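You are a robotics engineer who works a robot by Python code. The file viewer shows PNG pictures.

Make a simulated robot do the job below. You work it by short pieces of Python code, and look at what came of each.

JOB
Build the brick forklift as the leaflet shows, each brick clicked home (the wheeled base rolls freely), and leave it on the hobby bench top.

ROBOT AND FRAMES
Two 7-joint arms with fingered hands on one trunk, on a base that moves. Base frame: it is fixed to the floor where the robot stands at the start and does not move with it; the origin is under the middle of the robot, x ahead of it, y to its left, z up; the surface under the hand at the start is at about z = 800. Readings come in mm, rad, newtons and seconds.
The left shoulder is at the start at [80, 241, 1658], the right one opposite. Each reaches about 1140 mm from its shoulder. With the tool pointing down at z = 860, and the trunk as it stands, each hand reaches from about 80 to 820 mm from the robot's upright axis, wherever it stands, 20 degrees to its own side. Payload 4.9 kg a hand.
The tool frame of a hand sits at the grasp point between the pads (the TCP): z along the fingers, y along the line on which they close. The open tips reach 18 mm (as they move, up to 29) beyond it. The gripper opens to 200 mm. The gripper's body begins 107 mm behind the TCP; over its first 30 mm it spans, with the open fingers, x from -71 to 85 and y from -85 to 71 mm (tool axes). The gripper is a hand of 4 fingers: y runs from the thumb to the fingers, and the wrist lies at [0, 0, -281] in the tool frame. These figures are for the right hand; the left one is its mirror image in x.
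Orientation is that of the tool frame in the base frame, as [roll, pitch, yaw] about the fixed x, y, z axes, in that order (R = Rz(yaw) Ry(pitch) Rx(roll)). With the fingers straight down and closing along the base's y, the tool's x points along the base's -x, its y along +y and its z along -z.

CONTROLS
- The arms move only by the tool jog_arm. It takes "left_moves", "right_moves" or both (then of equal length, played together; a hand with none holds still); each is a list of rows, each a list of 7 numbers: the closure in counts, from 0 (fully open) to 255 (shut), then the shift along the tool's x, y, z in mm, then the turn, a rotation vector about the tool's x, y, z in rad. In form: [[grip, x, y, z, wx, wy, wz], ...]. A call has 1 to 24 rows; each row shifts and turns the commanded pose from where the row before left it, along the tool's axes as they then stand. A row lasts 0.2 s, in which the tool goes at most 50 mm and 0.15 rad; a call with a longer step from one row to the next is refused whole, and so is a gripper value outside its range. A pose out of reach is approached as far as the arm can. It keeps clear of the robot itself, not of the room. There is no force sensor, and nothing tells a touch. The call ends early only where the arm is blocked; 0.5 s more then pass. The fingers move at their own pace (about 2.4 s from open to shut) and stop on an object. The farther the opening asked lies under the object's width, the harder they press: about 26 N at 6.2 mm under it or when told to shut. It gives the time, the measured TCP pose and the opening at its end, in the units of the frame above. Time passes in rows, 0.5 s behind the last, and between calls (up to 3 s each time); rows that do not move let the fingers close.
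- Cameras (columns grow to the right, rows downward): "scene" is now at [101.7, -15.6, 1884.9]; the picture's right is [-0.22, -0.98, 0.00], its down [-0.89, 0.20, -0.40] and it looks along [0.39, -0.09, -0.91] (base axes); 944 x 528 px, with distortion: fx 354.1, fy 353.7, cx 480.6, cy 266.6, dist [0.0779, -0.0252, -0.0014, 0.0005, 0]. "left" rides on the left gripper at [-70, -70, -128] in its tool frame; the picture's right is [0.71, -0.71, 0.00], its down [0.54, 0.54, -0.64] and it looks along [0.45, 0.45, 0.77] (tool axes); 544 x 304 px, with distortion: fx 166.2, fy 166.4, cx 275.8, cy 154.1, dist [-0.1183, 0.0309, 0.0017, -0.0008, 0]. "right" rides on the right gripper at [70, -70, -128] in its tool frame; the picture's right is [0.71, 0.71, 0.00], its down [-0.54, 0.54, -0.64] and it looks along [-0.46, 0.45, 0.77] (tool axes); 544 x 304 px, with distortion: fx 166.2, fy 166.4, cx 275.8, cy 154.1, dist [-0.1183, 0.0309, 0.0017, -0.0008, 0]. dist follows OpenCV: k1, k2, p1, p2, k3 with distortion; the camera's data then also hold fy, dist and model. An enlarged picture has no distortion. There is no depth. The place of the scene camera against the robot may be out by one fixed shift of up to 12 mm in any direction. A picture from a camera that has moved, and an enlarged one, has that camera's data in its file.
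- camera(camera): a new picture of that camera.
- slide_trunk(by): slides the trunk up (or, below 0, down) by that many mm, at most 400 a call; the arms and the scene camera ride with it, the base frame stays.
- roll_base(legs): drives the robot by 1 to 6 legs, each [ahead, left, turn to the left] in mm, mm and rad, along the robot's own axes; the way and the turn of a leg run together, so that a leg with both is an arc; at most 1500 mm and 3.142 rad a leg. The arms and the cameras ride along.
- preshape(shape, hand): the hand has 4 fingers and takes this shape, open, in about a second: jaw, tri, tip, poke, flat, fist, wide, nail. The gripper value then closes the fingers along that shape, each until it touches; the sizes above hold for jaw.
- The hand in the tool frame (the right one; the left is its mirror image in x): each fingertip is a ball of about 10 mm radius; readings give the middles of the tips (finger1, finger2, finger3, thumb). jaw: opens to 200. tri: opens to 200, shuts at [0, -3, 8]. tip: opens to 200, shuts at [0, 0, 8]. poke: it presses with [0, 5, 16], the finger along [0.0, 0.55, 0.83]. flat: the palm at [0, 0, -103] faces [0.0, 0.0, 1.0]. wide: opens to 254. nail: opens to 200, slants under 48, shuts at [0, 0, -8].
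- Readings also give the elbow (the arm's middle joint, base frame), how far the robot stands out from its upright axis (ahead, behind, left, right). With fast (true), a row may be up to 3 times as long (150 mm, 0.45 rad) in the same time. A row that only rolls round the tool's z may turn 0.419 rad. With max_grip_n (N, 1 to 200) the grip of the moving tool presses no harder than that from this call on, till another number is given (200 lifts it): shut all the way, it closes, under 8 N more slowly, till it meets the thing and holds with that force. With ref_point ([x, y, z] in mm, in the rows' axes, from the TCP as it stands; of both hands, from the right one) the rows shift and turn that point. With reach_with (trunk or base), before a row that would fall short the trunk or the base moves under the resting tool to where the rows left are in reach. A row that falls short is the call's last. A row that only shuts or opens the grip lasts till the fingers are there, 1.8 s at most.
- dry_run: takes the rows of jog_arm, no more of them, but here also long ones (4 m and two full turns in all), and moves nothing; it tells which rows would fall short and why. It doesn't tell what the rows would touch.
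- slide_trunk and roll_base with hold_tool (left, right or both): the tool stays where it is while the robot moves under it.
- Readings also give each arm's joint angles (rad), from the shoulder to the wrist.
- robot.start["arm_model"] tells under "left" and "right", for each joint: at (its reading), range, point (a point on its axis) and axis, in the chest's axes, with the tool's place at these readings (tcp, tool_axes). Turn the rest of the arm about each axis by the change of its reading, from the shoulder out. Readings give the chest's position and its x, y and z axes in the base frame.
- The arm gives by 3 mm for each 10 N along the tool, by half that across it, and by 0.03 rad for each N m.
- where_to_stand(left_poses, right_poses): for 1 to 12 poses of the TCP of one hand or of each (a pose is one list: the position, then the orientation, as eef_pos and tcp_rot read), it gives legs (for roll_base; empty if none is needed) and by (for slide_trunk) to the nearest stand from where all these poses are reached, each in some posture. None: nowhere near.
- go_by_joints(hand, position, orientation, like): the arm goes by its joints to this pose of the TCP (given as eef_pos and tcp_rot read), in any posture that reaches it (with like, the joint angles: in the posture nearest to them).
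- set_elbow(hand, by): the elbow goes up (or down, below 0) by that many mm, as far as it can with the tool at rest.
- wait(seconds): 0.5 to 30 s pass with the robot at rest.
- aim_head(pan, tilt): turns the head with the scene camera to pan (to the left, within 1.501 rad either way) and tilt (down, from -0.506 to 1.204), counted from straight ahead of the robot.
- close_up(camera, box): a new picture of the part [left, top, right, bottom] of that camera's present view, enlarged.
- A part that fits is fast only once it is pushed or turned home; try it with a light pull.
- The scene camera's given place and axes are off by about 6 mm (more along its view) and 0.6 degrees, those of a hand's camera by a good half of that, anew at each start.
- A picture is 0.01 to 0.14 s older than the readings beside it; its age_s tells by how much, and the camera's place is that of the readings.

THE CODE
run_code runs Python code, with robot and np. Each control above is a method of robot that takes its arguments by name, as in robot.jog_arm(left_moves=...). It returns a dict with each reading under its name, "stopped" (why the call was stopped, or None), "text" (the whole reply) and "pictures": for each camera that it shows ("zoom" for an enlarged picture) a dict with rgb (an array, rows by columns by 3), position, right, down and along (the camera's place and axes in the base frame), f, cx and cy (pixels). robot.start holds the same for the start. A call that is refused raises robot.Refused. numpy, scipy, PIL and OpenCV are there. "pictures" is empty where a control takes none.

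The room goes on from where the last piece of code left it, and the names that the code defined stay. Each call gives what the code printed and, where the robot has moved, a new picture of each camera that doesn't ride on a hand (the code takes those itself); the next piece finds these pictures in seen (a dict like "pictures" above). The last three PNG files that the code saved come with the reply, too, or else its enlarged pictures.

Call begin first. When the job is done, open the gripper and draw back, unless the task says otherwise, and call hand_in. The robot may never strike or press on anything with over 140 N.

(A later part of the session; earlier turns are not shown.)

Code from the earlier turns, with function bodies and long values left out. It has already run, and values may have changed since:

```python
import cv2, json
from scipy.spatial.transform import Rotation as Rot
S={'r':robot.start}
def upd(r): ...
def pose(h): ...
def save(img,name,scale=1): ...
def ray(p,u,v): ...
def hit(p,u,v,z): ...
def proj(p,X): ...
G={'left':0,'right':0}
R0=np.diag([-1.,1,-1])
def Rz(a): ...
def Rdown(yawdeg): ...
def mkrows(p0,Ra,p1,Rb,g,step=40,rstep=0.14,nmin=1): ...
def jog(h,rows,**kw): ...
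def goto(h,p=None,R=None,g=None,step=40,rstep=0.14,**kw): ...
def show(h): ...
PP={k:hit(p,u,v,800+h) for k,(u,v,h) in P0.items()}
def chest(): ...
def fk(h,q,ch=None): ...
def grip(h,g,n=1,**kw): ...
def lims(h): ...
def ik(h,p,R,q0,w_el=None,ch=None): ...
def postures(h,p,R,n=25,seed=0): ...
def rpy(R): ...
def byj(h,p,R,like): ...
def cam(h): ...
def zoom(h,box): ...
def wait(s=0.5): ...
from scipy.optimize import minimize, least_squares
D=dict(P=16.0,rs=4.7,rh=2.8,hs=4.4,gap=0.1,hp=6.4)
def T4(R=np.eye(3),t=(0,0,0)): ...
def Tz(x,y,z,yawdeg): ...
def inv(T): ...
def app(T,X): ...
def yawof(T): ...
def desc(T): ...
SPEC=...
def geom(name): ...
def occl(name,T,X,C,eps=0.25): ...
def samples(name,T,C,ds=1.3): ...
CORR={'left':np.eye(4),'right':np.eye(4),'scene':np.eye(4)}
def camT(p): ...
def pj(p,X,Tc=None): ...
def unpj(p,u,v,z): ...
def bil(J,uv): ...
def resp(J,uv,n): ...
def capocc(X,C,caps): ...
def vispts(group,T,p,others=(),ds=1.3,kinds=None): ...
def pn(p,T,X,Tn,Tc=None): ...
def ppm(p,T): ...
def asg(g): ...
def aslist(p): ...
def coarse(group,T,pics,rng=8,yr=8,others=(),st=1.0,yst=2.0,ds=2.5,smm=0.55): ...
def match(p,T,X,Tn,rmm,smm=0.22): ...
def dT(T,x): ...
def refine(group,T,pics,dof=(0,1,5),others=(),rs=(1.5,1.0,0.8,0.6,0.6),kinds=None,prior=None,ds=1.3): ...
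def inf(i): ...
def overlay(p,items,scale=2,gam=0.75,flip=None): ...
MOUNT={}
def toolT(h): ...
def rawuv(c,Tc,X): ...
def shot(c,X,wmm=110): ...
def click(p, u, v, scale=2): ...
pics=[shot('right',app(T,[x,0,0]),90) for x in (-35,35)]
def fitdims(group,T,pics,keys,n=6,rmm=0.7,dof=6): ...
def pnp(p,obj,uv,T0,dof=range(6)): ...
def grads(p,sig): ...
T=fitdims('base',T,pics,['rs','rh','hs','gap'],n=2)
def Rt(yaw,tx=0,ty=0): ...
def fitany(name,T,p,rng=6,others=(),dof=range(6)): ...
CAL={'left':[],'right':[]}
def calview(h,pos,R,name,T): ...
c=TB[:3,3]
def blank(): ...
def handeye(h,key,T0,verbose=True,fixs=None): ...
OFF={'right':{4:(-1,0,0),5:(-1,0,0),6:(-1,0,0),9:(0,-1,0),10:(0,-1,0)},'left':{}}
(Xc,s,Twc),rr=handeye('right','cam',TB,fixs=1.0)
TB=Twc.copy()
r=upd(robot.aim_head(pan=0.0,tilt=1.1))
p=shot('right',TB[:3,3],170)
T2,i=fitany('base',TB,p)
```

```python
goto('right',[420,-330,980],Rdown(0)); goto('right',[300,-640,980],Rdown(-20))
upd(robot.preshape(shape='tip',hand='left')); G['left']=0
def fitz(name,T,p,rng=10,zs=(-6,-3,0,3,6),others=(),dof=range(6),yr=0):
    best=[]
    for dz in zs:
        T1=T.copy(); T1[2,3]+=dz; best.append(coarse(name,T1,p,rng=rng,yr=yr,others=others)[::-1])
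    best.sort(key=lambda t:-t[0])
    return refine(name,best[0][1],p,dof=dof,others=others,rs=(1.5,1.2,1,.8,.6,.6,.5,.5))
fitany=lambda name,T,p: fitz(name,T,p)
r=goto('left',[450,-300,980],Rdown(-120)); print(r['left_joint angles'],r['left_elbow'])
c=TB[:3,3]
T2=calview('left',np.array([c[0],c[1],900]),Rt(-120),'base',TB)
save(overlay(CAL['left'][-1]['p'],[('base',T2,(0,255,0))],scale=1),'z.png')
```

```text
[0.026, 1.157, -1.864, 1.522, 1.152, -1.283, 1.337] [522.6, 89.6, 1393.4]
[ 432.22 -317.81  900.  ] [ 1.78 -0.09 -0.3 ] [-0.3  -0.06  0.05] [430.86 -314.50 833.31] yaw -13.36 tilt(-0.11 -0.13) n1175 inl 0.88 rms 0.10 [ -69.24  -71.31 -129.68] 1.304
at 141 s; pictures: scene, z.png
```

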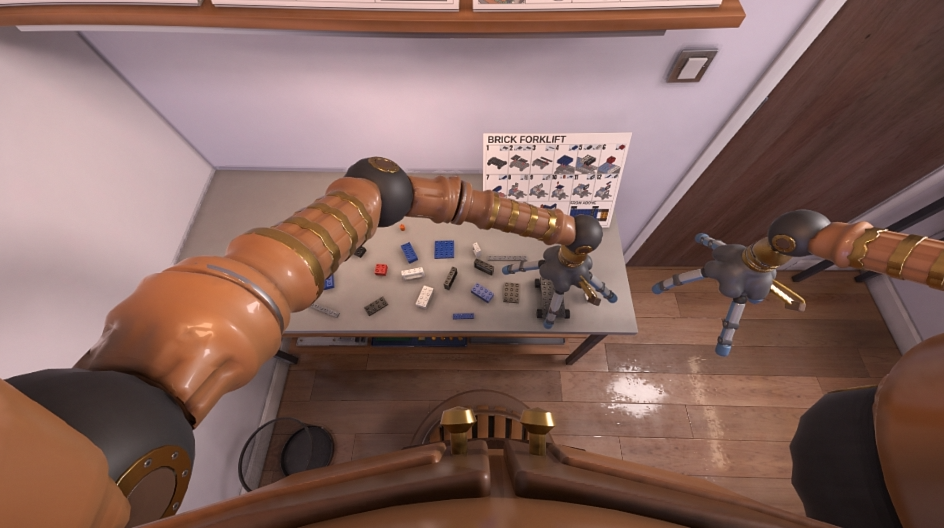

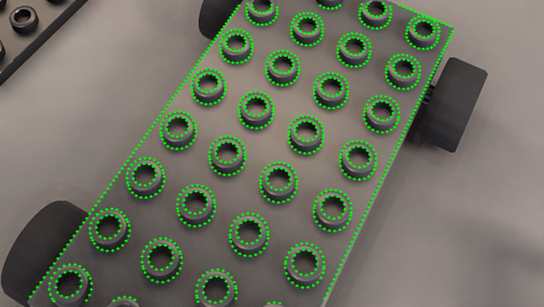

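```python
for dx,dy,z,yw,tx,ty in [(0,0,885,-120,0,0),(0,0,885,-75,0,0),(0,0,900,-75,10,0),(0,0,885,-165,0,0),(0,0,900,-165,0,10),(0,0,885,-210,0,0),(0,0,930,-210,0,0),(0,0,885,-255,0,0),(0,0,900,-255,-10,0),(0,0,885,-300,0,0),(0,0,900,-260,0,-10),(0,0,885,-180,0,0)]:
    calview('left',np.array([c[0]+dx,c[1]+dy,z]),Rt(yw,tx,ty),'base',TB)
for key in ['cam','tool']:
    (X,s,Tw),rr=handeye('left',key,TB)
    (X,s,Tw),rr=handeye('left',key,TB,fixs=1.0)
blank()
```

```text
[ 432.22 -317.81  885.  ] [-0.72  0.41  0.  ] [ 0.5  -0.05 -0.35] [431.68 -315.79 833.57] yaw -13.40 tilt(-0.06 -0.18) n1217 inl 0.89 rms 0.10 [ -70.14  -69.57 -130.02] 1.283
[ 432.22 -317.81  885.  ] [-1.82 -0.39  0.5 ] [-0.57  0.12  0.14] [428.49 -314.92 834.07] yaw -13.42 tilt(0.14 -0.20) n1548 inl 0.86 rms 0.11 [ -69.18  -70.9  -130.46] 2.026
[ 432.22 -317.81  900.  ] [-0.12 -0.59 -0.1 ] [-0.02 -0.36  0.25] [429.07 -314.39 833.50] yaw -13.37 tilt(0.13 -0.38) n1503 inl 0.86 rms 0.11 [ -69.28  -69.06 -128.7 ] 1.864
[ 432.22 -317.81  885.  ] [ 1.08 -0.79  1.4 ] [ 0.32  0.26 -0.1 ] [433.49 -317.00 833.29] yaw -13.40 tilt(-0.50 -0.12) n1103 inl 0.89 rms 0.10 [ -69.8   -70.95 -128.53] 0.513
[ 432.22 -317.81  900.  ] [-0.12 -0.59 -1.4 ] [-0.15  0.23 -0.06] [432.05 -315.98 834.45] yaw -13.28 tilt(-0.57 -0.06) n1159 inl 0.90 rms 0.09 [ -71.15  -71.42 -130.84] 0.714
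[ 432.22 -317.81  885.  ] [-0.62  0.51  0.2 ] [ 0.23 -0.13 -0.14] [433.33 -318.46 833.53] yaw -13.39 tilt(-0.37 0.21) n1462 inl 0.85 rms 0.11 [ -70.65  -70.7  -129.18] -0.218
[ 432.22 -317.81  930.  ] [-1.42 -0.49 -0.5 ] [-0.35 -0.19 -0.14] [433.17 -319.13 834.14] yaw -13.37 tilt(-0.40 0.07) n1406 inl 0.86 rms 0.11 [ -70.06  -71.15 -129.98] -0.175
[ 432.22 -317.81  885.  ] [3.38 1.91 1.1 ] [0.46 0.28 0.4 ] [432.43 -319.62 833.64] yaw -13.33 tilt(-0.21 0.29) n1554 inl 0.89 rms 0.11 [ -70.2   -69.5  -129.65] -0.993
[ 432.22 -317.81  900.  ] [-2.12 -0.49  1.  ] [-0.26 -0.36 -0.17] [432.16 -319.81 833.41] yaw -13.20 tilt(-0.23 0.23) n1558 inl 0.90 rms 0.11 [ -70.8   -69.83 -129.06] -1.19
[ 432.22 -317.81  885.  ] [-0.02  1.11  0.1 ] [0.1  0.51 0.08] [429.85 -320.46 833.36] yaw -13.37 tilt(0.14 0.20) n1214 inl 0.92 rms 0.10 [ -68.89  -70.15 -128.11] -1.775
[ 432.22 -317.81  900.  ] [-0.52 -1.59  0.  ] [ 0.18 -0.23 -0.32] [432.73 -319.57 833.27] yaw -13.29 tilt(-0.21 0.23) n1503 inl 0.88 rms 0.10 [ -70.46  -71.09 -128.58] -1.208
[ 432.22 -317.81  885.  ] [ 1.78 -0.59 -1.5 ] [-0.32 -0.    0.29] [433.30 -316.22 834.46] yaw -13.33 tilt(-0.49 -0.09) n1243 inl 0.88 rms 0.11 [ -70.44  -71.52 -130.4 ] 0.304
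cam [  -0.66   -1.13   -0.66    0.36   -1.      0.43    0.62  430.52 -317.54  831.93  -13.9 ]
[0.42 0.56 0.35 0.39 0.37 0.23]
cam [  -0.65   -1.14    0.31    0.36   -1.      0.43    0.    430.53 -317.54  832.36  -13.9 ]
[0.42 0.56 0.36 0.39 0.37 0.23]
tool [  -0.35    1.27   -2.32    0.49   -0.82    0.43   -0.24  430.88 -318.13  834.91  -13.87]
[0.45 0.55 0.59 0.34 0.4  0.24]
tool [  -0.35    1.28   -2.71    0.49   -0.82    0.43   -0.    430.87 -318.13  834.75  -13.87]
[0.45 0.55 0.59 0.34 0.4  0.24]
at 167 s; pictures: scene, z.png
```

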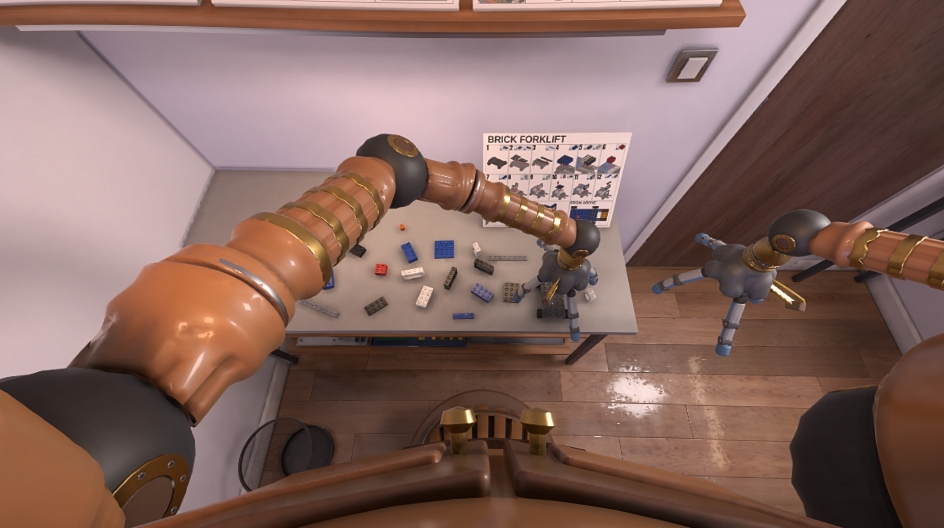

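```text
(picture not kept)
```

```python
for h in ['left','right']:
    Ms=[inv(v['tool'])@v['cam'] for v in CAL[h]]
    M=T4(Rot.from_matrix([m[:3,:3] for m in Ms]).mean().as_matrix(),np.mean([m[:3,3] for m in Ms],0)); print(h); print(np.round(M*100,2)[:3]); MOUNT[h]=M
(Xc,s,Twc),rr=handeye('left','cam',TB,fixs=1.0); CORR['left']=Xc.copy()
def hyaw(h):
    p,R=pose(h); return np.degrees(np.arctan2(R[1,1],R[0,1]))-90
def wrap(a): return (a+180)%360-180
def travel(h,p,yaw,g=None,step=45,R=None):
    """move with the tool down, turning the way that keeps joint 7 in range"""
    p0,Ra=pose(h); p=np.array(p,float); y0=hyaw(h); d=wrap(yaw-y0); q=np.array(S['r'][h+'_joint angles']); sg=1 if h=='left' else -1
    q1,e,_=ik(h,p,Rdown(y0),q) if np.linalg.norm(p-p0)>60 else (q,0,0)
    if e>1: q1=q
    opts=[(abs(q1[6]+sg*np.radians(dd)),dd) for dd in (d,d-360,d+360)]
    if opts[0][0]>2.6: d=min(opts)[1]
    if g is not None: G[h]=g
    n=max(1,int(np.ceil(abs(d)/120))); rows=[]; pa=p0
    for k in range(1,n+1):
        pb=p0+(p-p0)*k/n; Rb=Rdown(y0+d*k/n) if (k<n or R is None) else R
        rows+=mkrows(pa,Ra,pb,Rb,G[h],step); pa,Ra=pb,Rb
    r=jog(h,rows)
    return r
goto('left',[432,-318,960]); r=travel('left',[520,560,980],-150); print(r['left_joint angles'],r['left_elbow'])
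SP=[shot('scene',[x,y,810],400) for x,y in [(680,250),(620,-50),(500,-330)]]
T,sc=coarse('base',TB,SP[2],rng=14,yr=2); T,i=refine('base',T,SP[2]); print(desc(T),inf(i))
off=T[:3,3]-TB[:3,3]; print(off)
Tc=camT(SP[2]); CORR['scene']=T4(t=-Tc[:3,:3].T@off)
W={'base':TB}
for k in SPEC:
    if k=='base': continue
    T=Tz(PP[k][0]-off[0],PP[k][1]-off[1],800,0)
    q=max(SP,key=lambda q:min(pj(q,[T[:3,3]])[0,0],944-pj(q,[T[:3,3]])[0,0]))
    T,sc=coarse(k,T,q,rng=9,yr=0 if k=='orange' else 180 if k=='slope' else 90,yst=4,st=1.0); T,i=refine(k,T,q,dof=(0,1) if k=='orange' else (0,1,5)); W[k]=T; print(k,desc(T),round(sc,2),inf(i))
save(np.vstack([overlay(q,[(k,T,(0,255,0)) for k,T in W.items()],scale=1) for q in SP]),'z.png')
```

```text
left
[[    70.69     54.13     45.52  -7002.07]
 [   -70.73     54.13     45.47  -7055.07]
 [    -0.03    -64.34     76.55 -12947.62]]
right
[[    70.73    -54.15    -45.45   6889.3 ]
 [    70.69     54.19     45.45  -7016.37]
 [     0.02    -64.28     76.6  -12855.74]]
cam [  -0.65   -1.14    0.31    0.36   -1.      0.43    0.    430.53 -317.54  832.36  -13.9 ]
[0.42 0.56 0.36 0.39 0.37 0.23]
[1.628, 1.593, -2.379, 1.777, 1.389, -0.782, -0.599] [248.9, 649.9, 1559.0]
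[439.76 -331.37 831.74] yaw -14.35 tilt(0.00 0.00) n1566 inl 0.57 rms 0.21
[  7.54 -13.56   0.  ]
black34 [482.80 -206.62 800.00] yaw 70.96 tilt(0.00 0.00) 0.49 n738 inl 0.66 rms 0.19
black24 [539.15 203.30 800.00] yaw -68.20 tilt(0.00 0.00) 0.46 n457 inl 0.67 rms 0.18
greyL [574.40 366.38 800.00] yaw 54.14 tilt(0.00 0.00) 0.51 n461 inl 0.69 rms 0.17
greyR [602.36 -227.00 800.00] yaw 75.81 tilt(0.00 0.00) 0.41 n648 inl 0.70 rms 0.16
blue1 [694.64 77.84 800.00] yaw -75.97 tilt(0.00 0.00) 0.45 n572 inl 0.62 rms 0.19
blue2 [501.17 -118.66 800.00] yaw -48.11 tilt(0.00 0.00) 0.48 n569 inl 0.87 rms 0.13
whiteB [529.18 54.98 800.00] yaw 57.51 tilt(0.00 0.00) 0.51 n531 inl 0.73 rms 0.16
blackB [751.00 246.73 800.00] yaw -42.06 tilt(0.00 0.00) 0.52 n569 inl 0.68 rms 0.15
red [654.41 173.70 800.00] yaw -17.83 tilt(0.00 0.00) 0.56 n337 inl 0.87 rms 0.12
slope [663.53 337.12 800.00] yaw -89.27 tilt(0.00 0.00) 0.5 n450 inl 0.71 rms 0.16
wwinA [647.18 -135.43 800.00] yaw 11.18 tilt(0.00 0.00) 0.41 n263 inl 0.62 rms 0.14
wwinB [413.25 -429.70 800.00] yaw 2.28 tilt(0.00 0.00) 0.43 n263 inl 0.76 rms 0.14
wwin4 [610.95 76.96 800.00] yaw -2.09 tilt(0.00 0.00) 0.5 n416 inl 0.70 rms 0.16
roof [683.84 -34.39 800.00] yaw 78.49 tilt(0.00 0.00) 0.53 n932 inl 0.62 rms 0.21
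orange [796.38 85.95 800.00] yaw 0.00 tilt(0.00 0.00) 0.56 n54 inl 0.78 rms 0.17
bwin1 [568.14 -33.47 800.00] yaw 53.64 tilt(0.00 0.00) 0.63 n415 inl 0.84 rms 0.15
bwin2 [581.88 -143.83 800.00] yaw -41.58 tilt(0.00 0.00) 0.6 n415 inl 0.82 rms 0.14
blue14 [442.55 -54.33 800.00] yaw 54.00 tilt(0.00 0.00) 0.03 n9 inl 0.00 rms 0.00
brown [783.88 345.60 800.00] yaw -35.60 tilt(0.00 0.00) 0.52 n539 inl 0.79 rms 0.14
yellow [570.21 -410.07 800.00] yaw 21.65 tilt(0.00 0.00) 0.53 n337 inl 0.77 rms 0.14
at 173 s; pictures: scene, z.png
```

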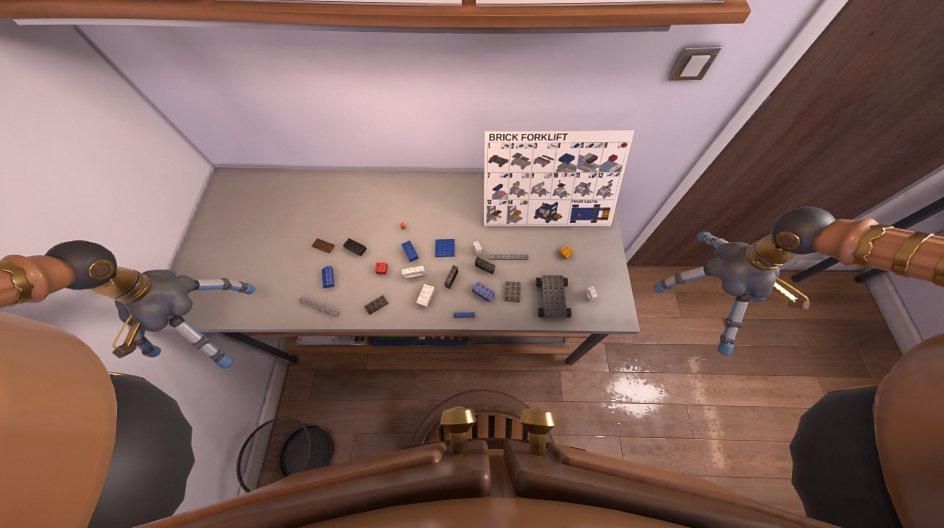

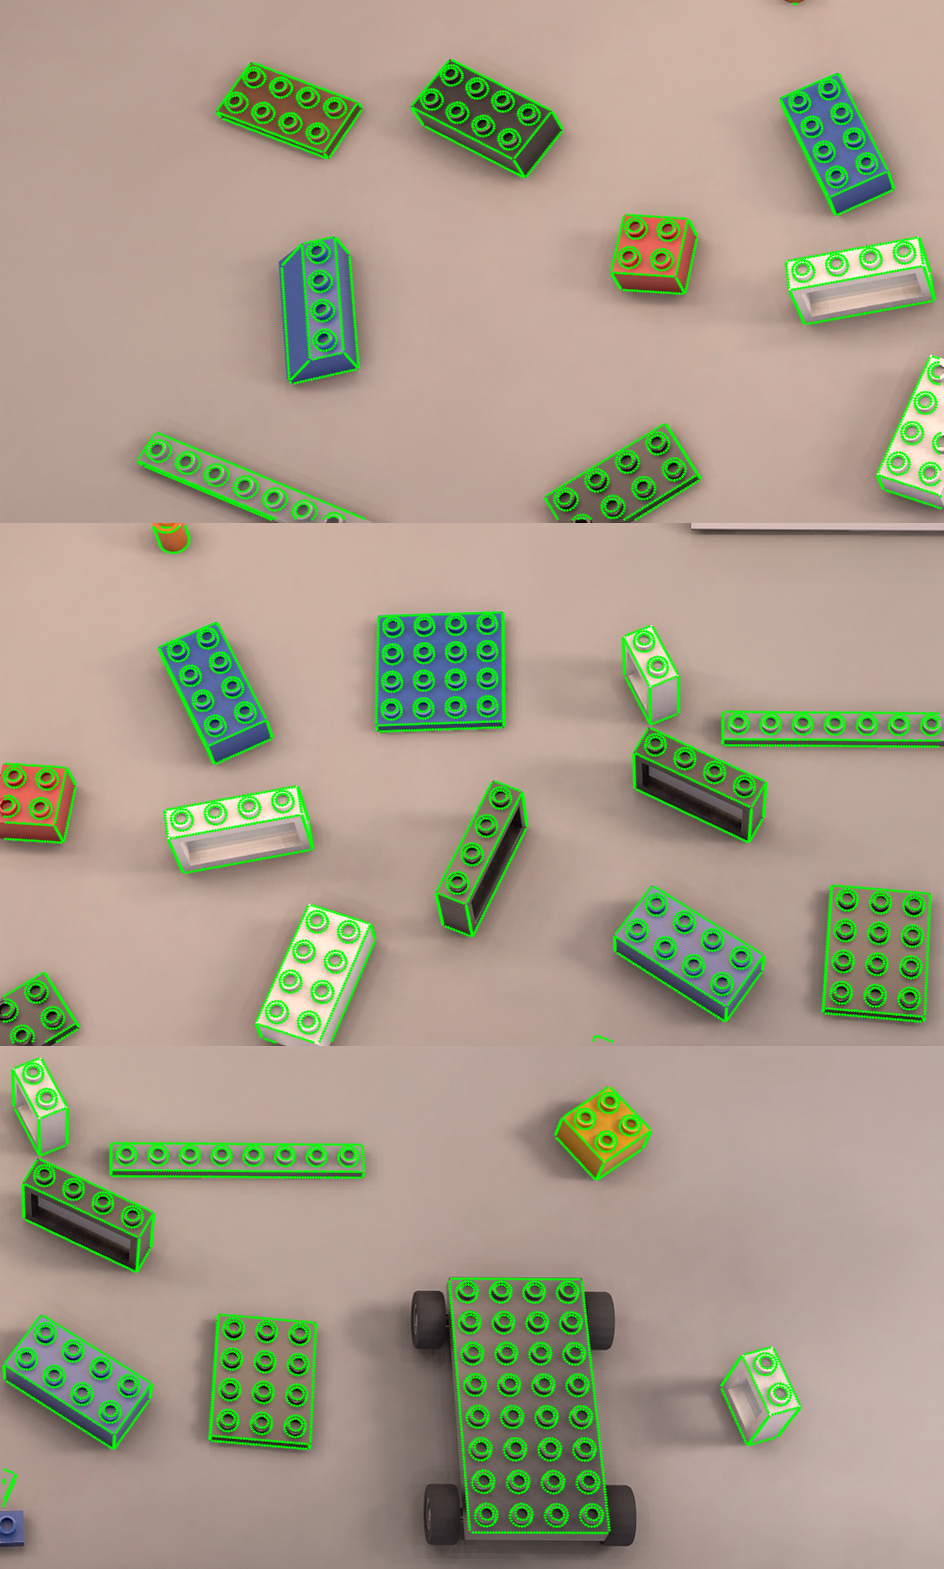

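```python
q=shot('scene',[445,-50,805],200); T,sc=coarse('blue14',Tz(445,-45,800,-14),q,rng=12,yr=8); T,i=refine('blue14',T,q); W['blue14']=T; print(desc(T),inf(i))
def lookT(h,X,dist,az,el,aim=0):
    """tool pose whose camera looks at X from dist, looking toward azimuth az, el degrees downward; aim tips the camera further down"""
    az,el,aim=np.radians([az,el,aim]); hdir=np.array([np.cos(az),np.sin(az),0]); up=np.array([0,0,1.])
    d=hdir*np.cos(el)-up*np.sin(el); al=hdir*np.cos(el+aim)-up*np.sin(el+aim); dn=hdir*np.sin(el+aim)+up*np.cos(el+aim); rt=np.cross(dn,al)
    return T4(np.stack([rt,dn,al],1),np.array(X)-d*dist)@inv(MOUNT[h]@CORR[h])
def ryaw(R): return np.degrees(np.arctan2(R[1,0]-(-R[0,1])*-1,0)) 
r=travel('right',[450,-330,980],-14+30); print(r['right_joint angles'])
Tl=lookT('left',[450,-330,975],400,180-14+30-90-180,0,aim=15); print(desc(Tl),Tl[:3,:3])
```

```text
[444.24 -45.93 800.00] yaw -11.78 tilt(0.00 0.00) n343 inl 0.87 rms 0.13
[0.902, 1.325, -2.196, 1.984, 1.042, -1.133, -0.799]
[384.43 -94.77 927.57] yaw -22.65 tilt(9.34 -31.64) [[ 0.84 -0.51  0.16]
 [-0.35 -0.76 -0.55]
 [ 0.41  0.41 -0.82]]
at 175 s; pictures: scene, 208_zoom.png
```

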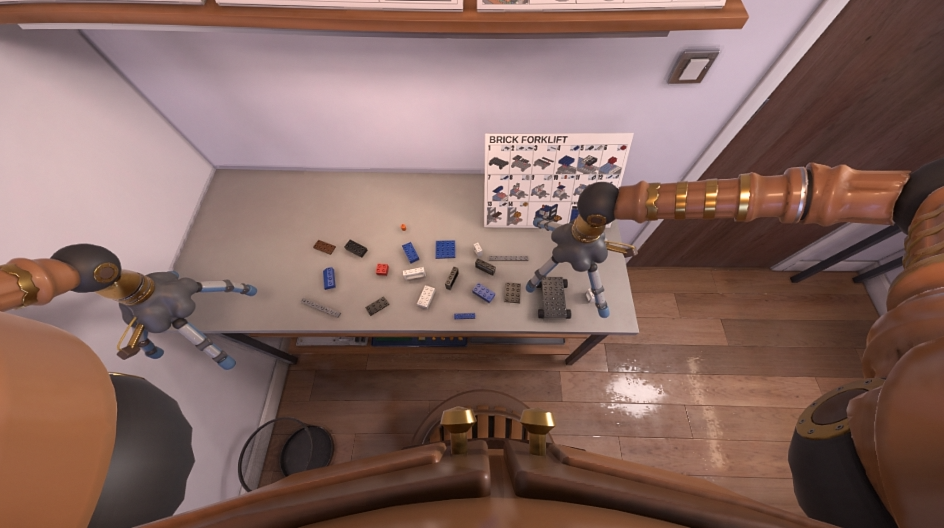

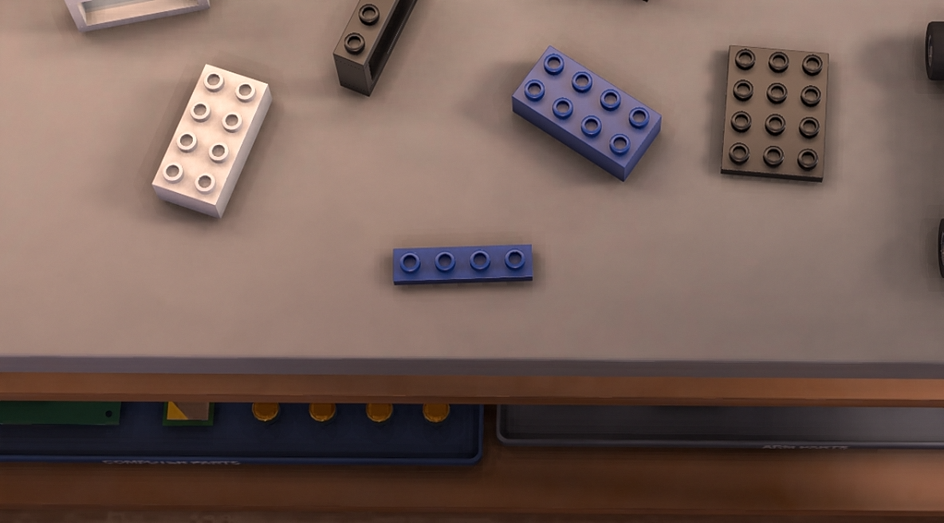

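```python
def ryaw(R):
    # yaw of the nearest straight-down pose
    M=R@R0.T; return np.degrees(np.arctan2(M[1,0]-M[0,1],M[0,0]+M[1,1]))
def hyaw(h): return ryaw(pose(h)[1])
def moveT(h,T,**kw): return travel(h,T[:3,3],ryaw(T[:3,:3]),R=T[:3,:3],**kw)
r=travel('right',[450,-330,980],76)
Tl=lookT('left',[450,-330,965],470,-104+14,0,aim=20); print(desc(Tl),ryaw(Tl[:3,:3]))
Th=Tl.copy(); Th[2,3]+=60
r=moveT('left',Th); r=moveT('left',Tl); print(r['left_joint angles'])
ims=[]
def g_of(mm): return int(round(255*(1-mm/200)))
for sh in ['tip','nail']:
    upd(robot.preshape(shape=sh,hand='right'))
    for mm in [64,32,0]:
        grip('right',g_of(mm),2); r=wait(1.5); print(sh,mm,r['right_opening'],r['right_fingertips'][1::2])
        p=shot('left',app(toolT('right'),[0,0,-10]),200); im=p['rgb'].copy()
        for X in [(0,0,0),(0,0,18),(0,mm/2,0),(0,-mm/2,0),(0,mm/2,18),(0,-mm/2,18)]:
            u,v=pj(p,app(toolT('right'),[X]))[0]; cv2.circle(im,(int(round(u)),int(round(v))),1,(255,0,0),-1)
        ims.append(im[::-1,::-1][40:267,120:424])
save(np.vstack([np.hstack(ims[:3]),np.hstack(ims[3:])]),'z.png',1.7)
```

```text
[451.81 -11.08 904.17] yaw -40.24 tilt(0.26 -28.79) 135.6104632473299
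[1.086, 1.108, -2.428, 1.967, 0.728, -0.572, -0.806]
tip 64 63.9 [[-0.2, 41.5, 7.5], [-0.4, -42.4, 8.2]]
tip 32 32.4 [[-0.2, 26.0, 8.6], [-0.1, -25.8, 8.4]]
tip 0 0.0 [[0.7, 8.1, 6.1], [-0.3, -5.4, 6.6]]
nail 64 64.9 [[0.0, 42.0, 3.4], [-1.0, -42.4, 3.6]]
nail 32 32.5 [[0.3, 25.4, -8.1], [-0.4, -25.8, -7.6]]
nail 0 0.0 [[-0.3, 7.8, -9.2], [0.1, -5.9, -9.1]]
at 205 s; pictures: scene, z.png
```

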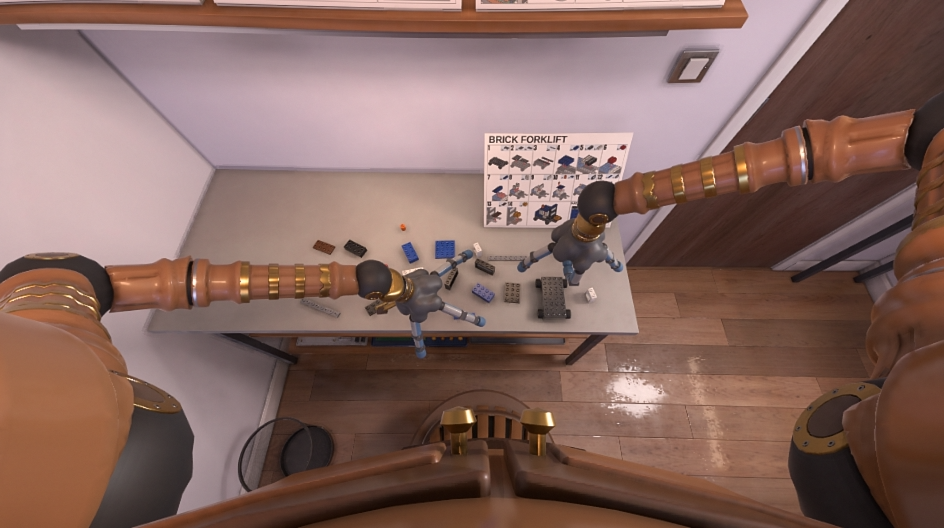

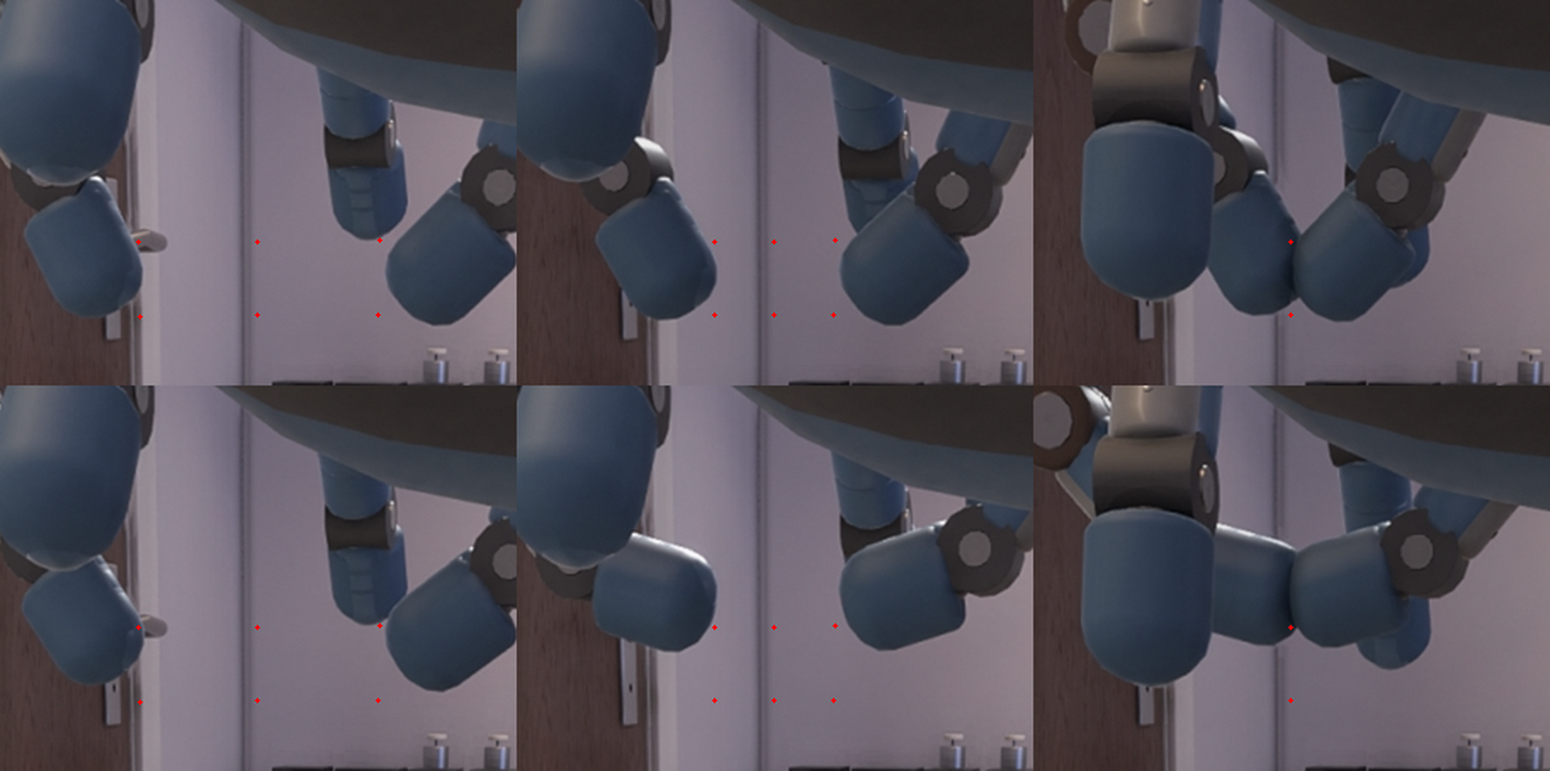

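```python
src=r'''
def g_of(mm): return int(np.clip(round(255*(1-mm/200)),0,255))
def fing(w,shape='tip'):
    """spheres (centre in tool frame, radius) of the four fingers at opening w"""
    o=[]
    for s in(1,-1):
        if shape=='tip': ch=[(w/2+11,7,11.5),(w/2+18,0,13),(w/2+26,-8,13),(w/2+31,-15,12),(w/2+38,-28,11),(w/2+45,-42,12),(w/2+52,-58,15),(min(w/2+50,80),-85,15),(55,-115,18)]
        else: ch=[(w/2+11,-8,12),(w/2+22,-11,13),(w/2+35,-19,12),(w/2+44,-32,11),(w/2+52,-46,12),(w/2+58,-60,15),(min(w/2+52,80),-88,15),(55,-115,18)]
        o+=[(np.array([0,s*a,z],float),r) for a,z,r in ch]
        o+=[(np.array([s*a,0,z],float),r) for a,z,r in [(144,-11,13),(136,-7,11),(138,-25,13),(128,-45,12),(112,-68,14),(85,-95,15),(58,-120,18)]]
    return o
def boxdist(name,T,X):
    g=geom(name); x=app(inv(T),X); lo=np.array([-g['a'],-g['b'],0]); hi=np.array([g['a'],g['b'],g['h']])
    if name=='base': lo[2]=-20
    d=np.linalg.norm(np.maximum(np.maximum(lo-x,x-hi),0),axis=1)
    for cx,cy,r,z0,z1 in g['cyl']:
        d=np.minimum(d,np.hypot(np.maximum(np.hypot(x[:,0]-cx,x[:,1]-cy)-r,0),np.maximum(np.maximum(z0-x[:,2],x[:,2]-z1),0)))
    if name=='base':
        for sx in(-48,48):
            d=np.minimum(d,np.hypot(np.maximum(np.hypot(x[:,0]-sx,x[:,2]+17)-15.5,0),np.maximum(np.abs(np.abs(x[:,1])-41)-8,0)))
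    return d
def clear(Tt,w,skip=(),shape='tip',world=None,n=3):
    f=fing(w,shape); X=app(Tt,[c for c,r in f]); r=np.array([r for c,r in f]); out=[]
    for k,T in (W if world is None else world).items():
        if k in skip: continue
        out.append((round(float((boxdist(k,T,X)-r).min()),1),k))
    # leaflet: leans back from its lower edge at bench depth 765, left end at y'=-10
    xp=X@np.array([np.cos(-.245),np.sin(-.245),0]); yp=X@np.array([-np.sin(-.245),np.cos(-.245),0])
    out.append((round(float((np.hypot(np.maximum(765-xp,0),np.maximum(yp+5,0))-r).min()),1),'leaflet'))
    return sorted(out)[:n]
def addcaps(p,w=None,shape=None):
    h=p['cam']; w=S['r'][h+'_opening'] if w is None else w; shape=S['r'][h+'_shape'] if shape is None else shape
    Tt=camT(p)@inv(MOUNT[h]@CORR[h]); p['toolv']=Tt
    p['caps']=[(app(Tt,c),r+0.8) for c,r in fing(w,shape)] if shape in('tip','nail') else []
    return p
def hshot(h,X,wmm=110): return addcaps(shot(h,X,wmm))
def rel(h,dp=(0,0,0),drv=(0,0,0),step=40,g=None,**kw):
    """shift and turn the commanded pose by world-frame amounts"""
    p0,Ra=pose(h)
    if g is not None: G[h]=g
    return jog(h,mkrows(p0,Ra,p0+np.array(dp,float),Rot.from_rotvec(drv).as_matrix()@Ra,G[h],step),**kw)
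def othersof(*skip): return [(k,T) for k,T in W.items() if k not in skip]
def near(X,*skip,d=130): return [(k,T) for k,T in othersof(*skip) if np.linalg.norm(T[:2,3]-X[:2])<d]
'''
open('act.py','w').write(src); exec(src)
p=robot.start['pictures']['scene']
for uv in [(490,218),(610,220)]:
    X=hit(p,*uv,802)-off; print(X, X@[np.cos(-.245),np.sin(-.245),0],X@[-np.sin(-.245),np.cos(-.245),0])
def B2W(xp,yp): return Rz(-.245)@np.array([xp,yp,0.])
rel('left',[0,0,80]); r=travel('left',[520,450,980],-150); print(r['left_joint angles'])
upd(robot.preshape(shape='tip',hand='right')); G['right']=0
r=travel('right',[*TB[:2,3],900],-14,g=g_of(90)); wait(1); print(r['right_joint angles'])
p=hshot('right',TB[:3,3],170); T,i=refine('base',TB,p,dof=(0,1,2,5),rs=(2.5,2,1.5,1,.7,.6)); print(desc(T),inf(i))
Tg=T4(Rdown(-14),[*T[:2,3],834]); print(clear(Tg,90,['base']))
Tn=T4(Rdown(76),B2W(525,-200)+[0,0,834]); print(clear(Tn,90,['base']))
save(overlay(p,[('base',T,(0,255,0))],scale=1),'z.png')
```

```text
[ 738.79 -181.96  802.  ] 760.8660855608039 2.676410941249784
[ 636.29 -589.88  802.  ] 760.3682603568178 -417.9274508593103
[1.613, 1.47, -2.299, 1.929, 1.161, -0.946, -0.323]
[1.005, 1.066, -2.19, 1.869, 0.857, -1.21, -0.4]
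[432.18 -317.99 830.82] yaw -13.96 tilt(0.00 0.00) n1409 inl 0.81 rms 0.14
[(20.0, 'wwinB'), (31.1, 'black34'), (32.5, 'yellow')]
[(5.6, 'wwinB'), (19.6, 'black34'), (27.3, 'blue2')]
at 214 s; pictures: scene, z.png
```

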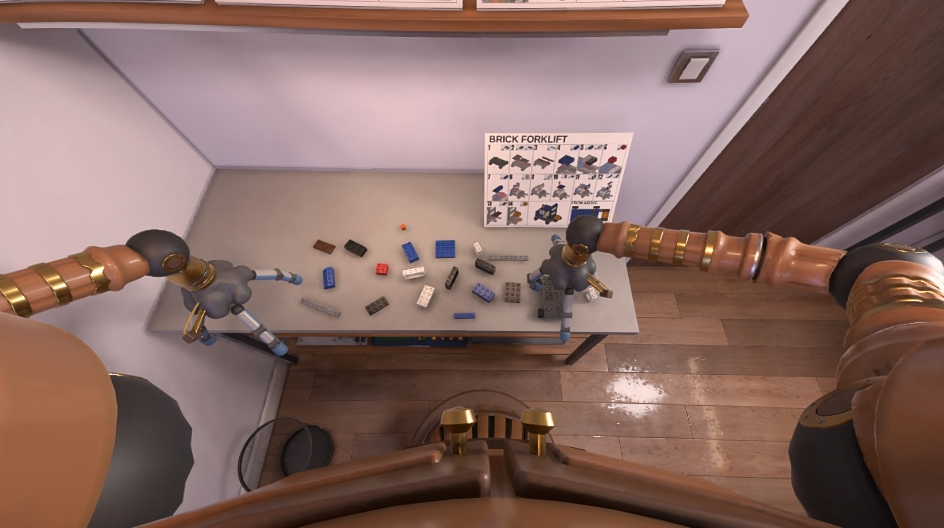

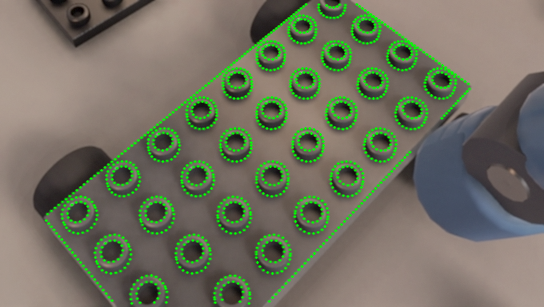

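```python
TB=T.copy()
def servo(h,Tgoal,name,T,wmm=150,others=(),dof=(0,1,2,5),tol=0.8,n=3,zadd=0,verbose=True):
    """bring the tool to Tgoal (given in the frame of the part) by camera"""
    for k in range(n+1):
        wait(0.6); p=hshot(h,T[:3,3],wmm); T,i=refine(name,T,p,dof=dof,others=others,rs=(2.5,2,1.5,1,.7,.6,.5))
        Tw=T@Tgoal; Tw[2,3]+=zadd; dp=Tw[:3,3]-p['toolv'][:3,3]; drv=Rot.from_matrix(Tw[:3,:3]@p['toolv'][:3,:3].T).as_rotvec()
        if verbose: print(' servo',desc(T),inf(i),'err',dp,np.degrees(drv))
        if (np.abs(dp).max()<tol and np.abs(drv).max()<0.012) or k==n: break
        rel(h,dp,drv,step=15)
    return T,p,dp
Tgoal=T4(R0,[0,0,2.5])
T,p,dp=servo('right',Tgoal,'base',TB,zadd=20,tol=1.0)
rel('right',[dp[0],dp[1],dp[2]-20],step=8); wait(); show('right')
p0=hshot('right',T[:3,3],190); T0,i=refine('base',T,p0,dof=range(6),rs=(2.5,2,1.5,1,.7,.6,.5)); print(desc(inv(p0['toolv']@T4(R0))@T0),inf(i))
r=grip('right',g_of(50),3,max_grip_n=12); r=wait(1); show('right'); print(r['right_fingertips'])
p=hshot('right',T[:3,3],190); T1,i=refine('base',T0,p,dof=range(6),rs=(2.5,2,1.5,1,.7,.6,.5)); print(desc(inv(p['toolv']@T4(R0))@T1),inf(i))
save(np.hstack([overlay(p0,[],scale=1),overlay(p,[('base',T1,(0,255,0))],scale=1)]),'z.png')
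```

```text
servo [432.18 -317.96 830.89] yaw -13.93 tilt(0.00 0.00) n1298 inl 0.86 rms 0.12 err [ -1.78  -0.41 -46.02] [-0.2   0.33  0.07]
 servo [432.43 -317.87 832.02] yaw -14.05 tilt(0.00 0.00) n1393 inl 0.83 rms 0.13 err [-0.12  0.49  0.01] [-0.21  0.05 -0.02]
right [429.8, -318.1, 833.7] [3.142, 0.001, 2.898] open 90.9 t 217.9
[0.55 -0.25 -1.88] yaw -0.07 tilt(-0.07 0.16) n1498 inl 0.70 rms 0.16
right [429.8, -318.2, 833.6] [3.142, 0.001, 2.898] open 62.9 t 220.6
[[116.8, 0.0, 6.6], [0.0, 38.3, 7.2], [-116.1, 0.8, 6.4], [0.0, -38.9, 7.1]]
[0.57 -0.72 -1.52] yaw -0.10 tilt(-0.11 -0.13) n1497 inl 0.70 rms 0.16
at 221 s; pictures: scene, z.png
```

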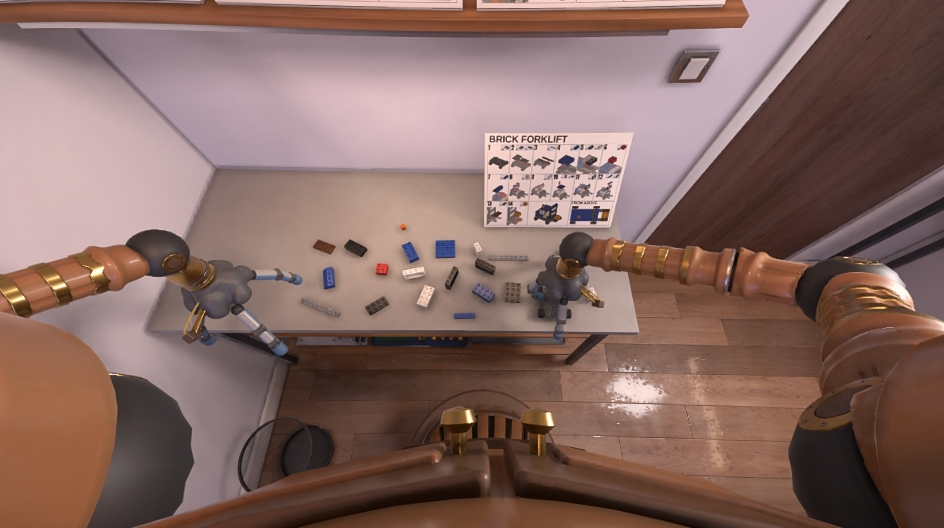

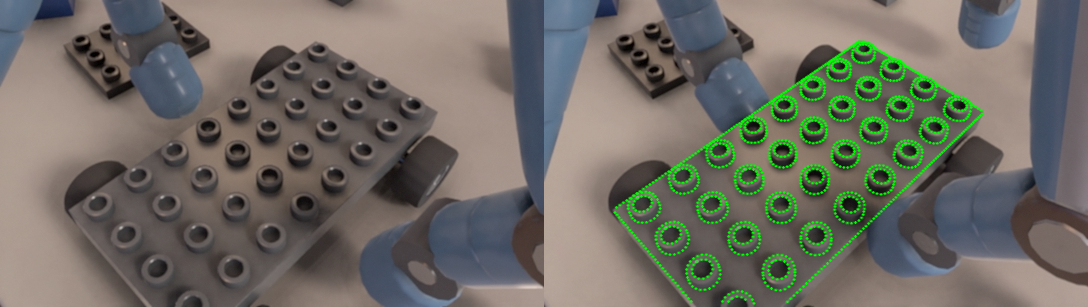

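```python
_fing0=fing
def fing(w,shape='tip',sweep=True):
    o=_fing0(w,shape)
    if sweep:
        for s in(1,-1): o+=[(np.array([s*a,0,z],float),r) for a,z,r in [(128,1,12),(116,7,12),(104,9,12),(118,-10,12),(115,-30,12)]]
    return o
Tn=T4(Rdown(76),B2W(550,-200)+[0,0,834]); print(clear(Tn,90,['base']))
rel('right',[0,0,10],step=5); wait()
p=hshot('right',toolT('right')[:3,3],190); Th=inv(p0['toolv'])@T0
T2,i=refine('base',p['toolv']@Th,p,dof=range(6),rs=(2.5,2,1.5,1,.7,.6,.5)); print(desc(inv(p['toolv']@T4(R0))@T2),inf(i))
if i['inl']>0.55:
    rel('right',[0,0,50],step=10)
    goto('right',Tn[:3,3]+[0,0,60],Tn[:3,:3],step=15,rstep=0.08); wait()
    p=hshot('right',toolT('right')[:3,3],190); T2,i=refine('base',p['toolv']@Th,p,dof=range(6),rs=(2.5,2,1.5,1,.7,.6,.5)); print(desc(inv(p['toolv']@T4(R0))@T2),inf(i),desc(T2))
show('right'); print(S['r']['right_fingertips'])
save(overlay(p,[('base',T2,(0,255,0))],scale=1),'z.png')
```

```text
[(3.6, 'black34'), (15.9, 'wwinB'), (30.8, 'bwin2')]
[0.58 -0.75 -1.55] yaw -0.10 tilt(-0.13 -0.16) n1503 inl 0.70 rms 0.16
[0.56 -0.68 -1.57] yaw 0.02 tilt(-0.05 -0.22) n1503 inl 0.73 rms 0.15 [487.74 -327.08 891.89] yaw 75.82 tilt(0.57 -0.03)
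right [486.4, -328.1, 892.5] [3.137, -0.003, -1.818] open 62.9 t 228.0
[[116.8, 0.0, 6.6], [0.0, 38.3, 7.2], [-116.1, 0.8, 6.4], [0.0, -38.9, 7.1]]
at 228 s; pictures: scene, z.png
```

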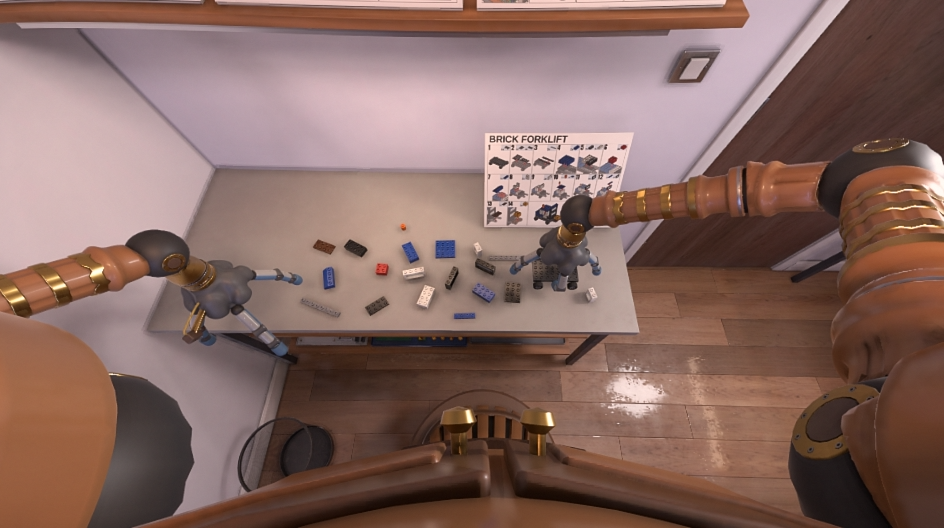

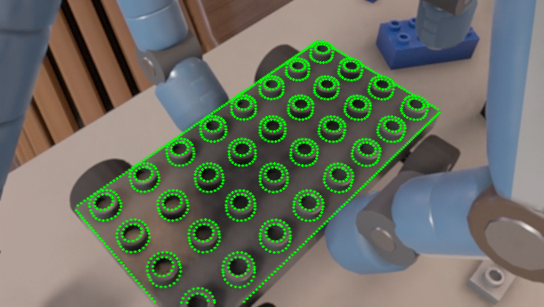

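```python
rel('right',[0,0,-48],step=12); wait(); show('right')
z=pose('right')[0][2]
rel('right',[0,0,833.0-z],step=3); wait(); show('right')
p=hshot('right',toolT('right')[:3,3],190); T2,i=refine('base',p['toolv']@Th,p,dof=range(6),rs=(2.5,2,1.5,1,.7,.6,.5)); print(desc(inv(p['toolv']@T4(R0))@T2),inf(i),desc(T2))
grip('right',g_of(84),3); wait(1); show('right'); print(S['r']['right_fingertips'])
rel('right',[0,0,50],step=12); wait(1)
for k in range(2):
    p=hshot('right',T2[:3,3],190); T2,i=refine('base',T2,p,dof=(0,1,2,5),rs=(3,2.5,2,1.5,1,.7,.6,.5)); print(desc(T2),inf(i)); wait(2)
W['base']=T2; TB=T2
save(overlay(p,[('base',T2,(0,255,0))],scale=1),'z.png')
```

```text
right [486.5, -328.5, 844.8] [3.137, -0.004, -1.818] open 62.9 t 229.7
right [485.1, -328.1, 833.6] [3.135, -0.001, -1.814] open 63.0 t 231.3
[0.64 -0.60 -1.65] yaw -0.08 tilt(0.04 -0.29) n1502 inl 0.76 rms 0.15 [486.62 -326.99 833.78] yaw 76.20 tilt(0.51 -0.50)
right [484.8, -328.6, 833.2] [3.135, 0.003, -1.814] open 86.3 t 234.6
[[143.9, 0.5, -10.5], [0.1, 51.6, 8.0], [-138.7, -0.6, -5.9], [-0.3, -52.3, 8.1]]
[486.70 -327.48 831.58] yaw 76.15 tilt(0.50 -0.50) n1504 inl 0.75 rms 0.15
[486.59 -327.46 831.69] yaw 76.14 tilt(0.50 -0.50) n1509 inl 0.74 rms 0.15
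at 241 s; pictures: scene, z.png
```

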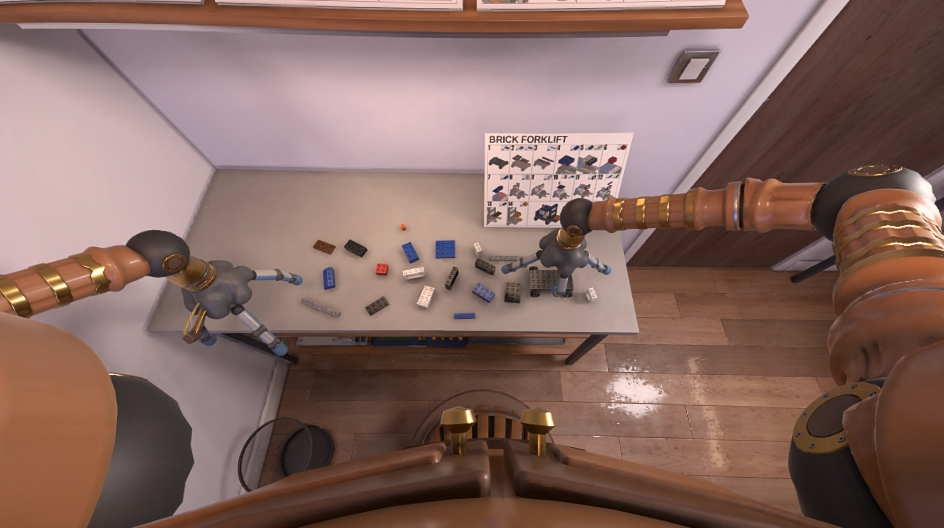

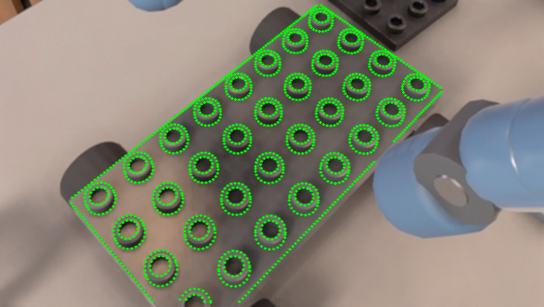

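```python
def upright(T): return Tz(*T[:3,3],yawof(T))
TB=upright(TB); W['base']=TB
SLOT={'black34':(-40,0,0),'black24':(32,0,0),'greyR':(48,-24,0),'greyL':(48,24,0),'blue2':(-48,0,6.4),'blue1':(-16,0,6.4),'whiteB':(16,0,6.4),'blackB':(48,0,6.4),
 'red':(-16,0,25.6),'slope':(-48,0,25.6),'wwinA':(-16,24,25.6),'wwinB':(-16,-24,25.6),'wwin4':(24,0,25.6),'roof':(0,0,64),'orange':(-24,-8,70.4),
 'bwin1':(56,0,25.6),'bwin2':(56,0,64),'blue14':(56,0,102.4),'brown':(96,0,6.4),'yellow':(96,0,12.8)}
BUILT=[]
def model(): return [('base',np.eye(4))]+[(k,T4(t=SLOT[k])) for k in BUILT]
def setbase(T):
    global TB
    TB=T
    for k,Tl in model(): W[k]=T@Tl
def fing(w,shape='tip',sweep=1):
    o=_fing0(w,shape)
    for s in(1,-1): o+=[(np.array([s*a,0,z],float),r) for a,z,r in [(130,-1,12),(122,-20,12),(116,7,12),(104,9,12),(115,-30,12)][:[0,2,5][sweep]]]
    return o
def gscan(name,axis,ztcp,extra=10,dys=(-12,-8,-4,0,4,8,12),shifts=(0,)):
    g=geom(name); w=2*(g['b'] if axis=='y' else g['a'])+extra
    for s in shifts:
      for dy in dys:
        Tg=W[name]@T4(Rdown((0 if axis=='y' else 90)+dy),[s if axis=='y' else 0,0 if axis=='y' else s,ztcp])
        print(name,axis,'shift',s,'dyaw',dy,'yaw %.0f'%ryaw(Tg[:3,:3]),clear(Tg,w,[name]))
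gscan('black34','y',18.5); gscan('black34','x',18.5,dys=(0,))
blank()
```

```text
black34 y shift 0 dyaw -12 yaw 59 [(8.1, 'blue2'), (17.2, 'base'), (25.9, 'bwin1')]
black34 y shift 0 dyaw -8 yaw 63 [(5.1, 'blue2'), (7.9, 'base'), (27.2, 'bwin1')]
black34 y shift 0 dyaw -4 yaw 67 [(0.0, 'base'), (1.6, 'blue2'), (29.2, 'bwin1')]
black34 y shift 0 dyaw 0 yaw 71 [(-2.8, 'base'), (-2.5, 'blue2'), (31.8, 'bwin1')]
black34 y shift 0 dyaw 4 yaw 75 [(-9.2, 'base'), (-6.8, 'blue2'), (35.1, 'bwin1')]
black34 y shift 0 dyaw 8 yaw 79 [(-13.0, 'base'), (-2.6, 'blue2'), (38.0, 'bwin2')]
black34 y shift 0 dyaw 12 yaw 83 [(-13.0, 'base'), (4.5, 'blue2'), (33.3, 'bwin2')]
black34 x shift 0 dyaw 0 yaw 161 [(-10.3, 'base'), (-1.9, 'greyR'), (0.1, 'blue2')]
at 241 s; pictures: z.png
```

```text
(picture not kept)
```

```python
def relT(p,T): return inv(p['toolv']@T4(R0))@T   # part pose in the upright tool frame
name='black34'; h='right'
Tgoal=T4(Rdown(-11),[0,0,18.5]); Tw=W[name]@Tgoal
r=travel(h,Tw[:3,3]+[0,0,60],ryaw(Tw[:3,:3]),g=g_of(78)); wait(1)
p=hshot(h,W[name][:3,3],130); T,sc=coarse(name,W[name],p,rng=6,yr=4); T,i=refine(name,T,p,dof=(0,1,2,5),rs=(1.5,1.2,1,.8,.6,.6,.5,.5)); print(desc(T),inf(i))
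T,p,dp=servo(h,Tgoal,name,T,wmm=120,zadd=15)
rel(h,[dp[0],dp[1],dp[2]-11],step=5)
for k in range(5):
    wait(0.6); p=hshot(h,T[:3,3],120); T,i=refine(name,T,p,dof=(0,1,2,5),rs=(2,1.5,1,.7,.6,.5)); print(desc(relT(p,T)),inf(i),'T z',T[2,3].round(2),S['r'][h+'_eef_pos'],S['r'][h+'_fingertips'][1::2])
    if k<4: rel(h,[0,0,-1.5])
W[name]=T
save(overlay(p,[(name,T,(0,255,0))],scale=2),'z.png')
```

```text
[481.15 -205.96 798.80] yaw 71.18 tilt(0.00 0.00) n735 inl 0.87 rms 0.10
 servo [481.15 -205.91 798.73] yaw 71.17 tilt(0.00 0.00) n715 inl 0.87 rms 0.10 err [ -4.59   2.55 -45.12] [0.07 0.17 0.03]
 servo [477.87 -210.82 796.40] yaw 59.35 tilt(0.00 0.00) n681 inl 0.02 rms 0.12 err [-2.62 -5.52 -4.02] [  0.1    0.19 -11.8 ]
 servo [475.44 -219.91 812.51] yaw 63.09 tilt(0.00 0.00) n716 inl 0.05 rms 0.15 err [-2.04 -8.96 16.04] [ 0.17 -0.08  3.87]
 servo [473.68 -224.47 817.89] yaw 63.78 tilt(0.00 0.00) n714 inl 0.04 rms 0.18 err [ 0.11 -5.37  7.05] [-0.16 -0.14  0.64]
[-4.73 -3.65 -15.97] yaw 12.71 tilt(0.11 0.19) n726 inl 0.03 rms 0.18 T z 825.73 [474.1, -224.1, 840.8] [[-0.1, 47.4, 7.8], [0.3, -47.9, 8.2]]
[-7.55 -5.68 -6.98] yaw 13.62 tilt(0.08 0.16) n733 inl 0.06 rms 0.20 T z 832.52 [474.5, -224.2, 840.6] [[-0.1, 47.4, 7.8], [0.3, -47.9, 8.2]]
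[-9.98 -7.62 -1.77] yaw 16.10 tilt(0.03 0.16) n735 inl 0.06 rms 0.20 T z 836.48 [475.5, -224.2, 838.7] [[-0.1, 47.4, 7.8], [0.3, -47.9, 8.2]]
[-11.09 -8.49 -0.09] yaw 16.31 tilt(0.05 0.20) n735 inl 0.07 rms 0.18 T z 836.62 [474.8, -224.3, 836.9] [[-0.1, 47.4, 7.8], [0.3, -47.9, 8.2]]
[-10.72 -8.88 0.38] yaw 17.28 tilt(0.18 0.19) n735 inl 0.07 rms 0.17 T z 835.52 [475.3, -224.3, 835.3] [[-0.1, 47.4, 7.8], [0.3, -47.9, 8.2]]
at 254 s; pictures: scene, z.png
```

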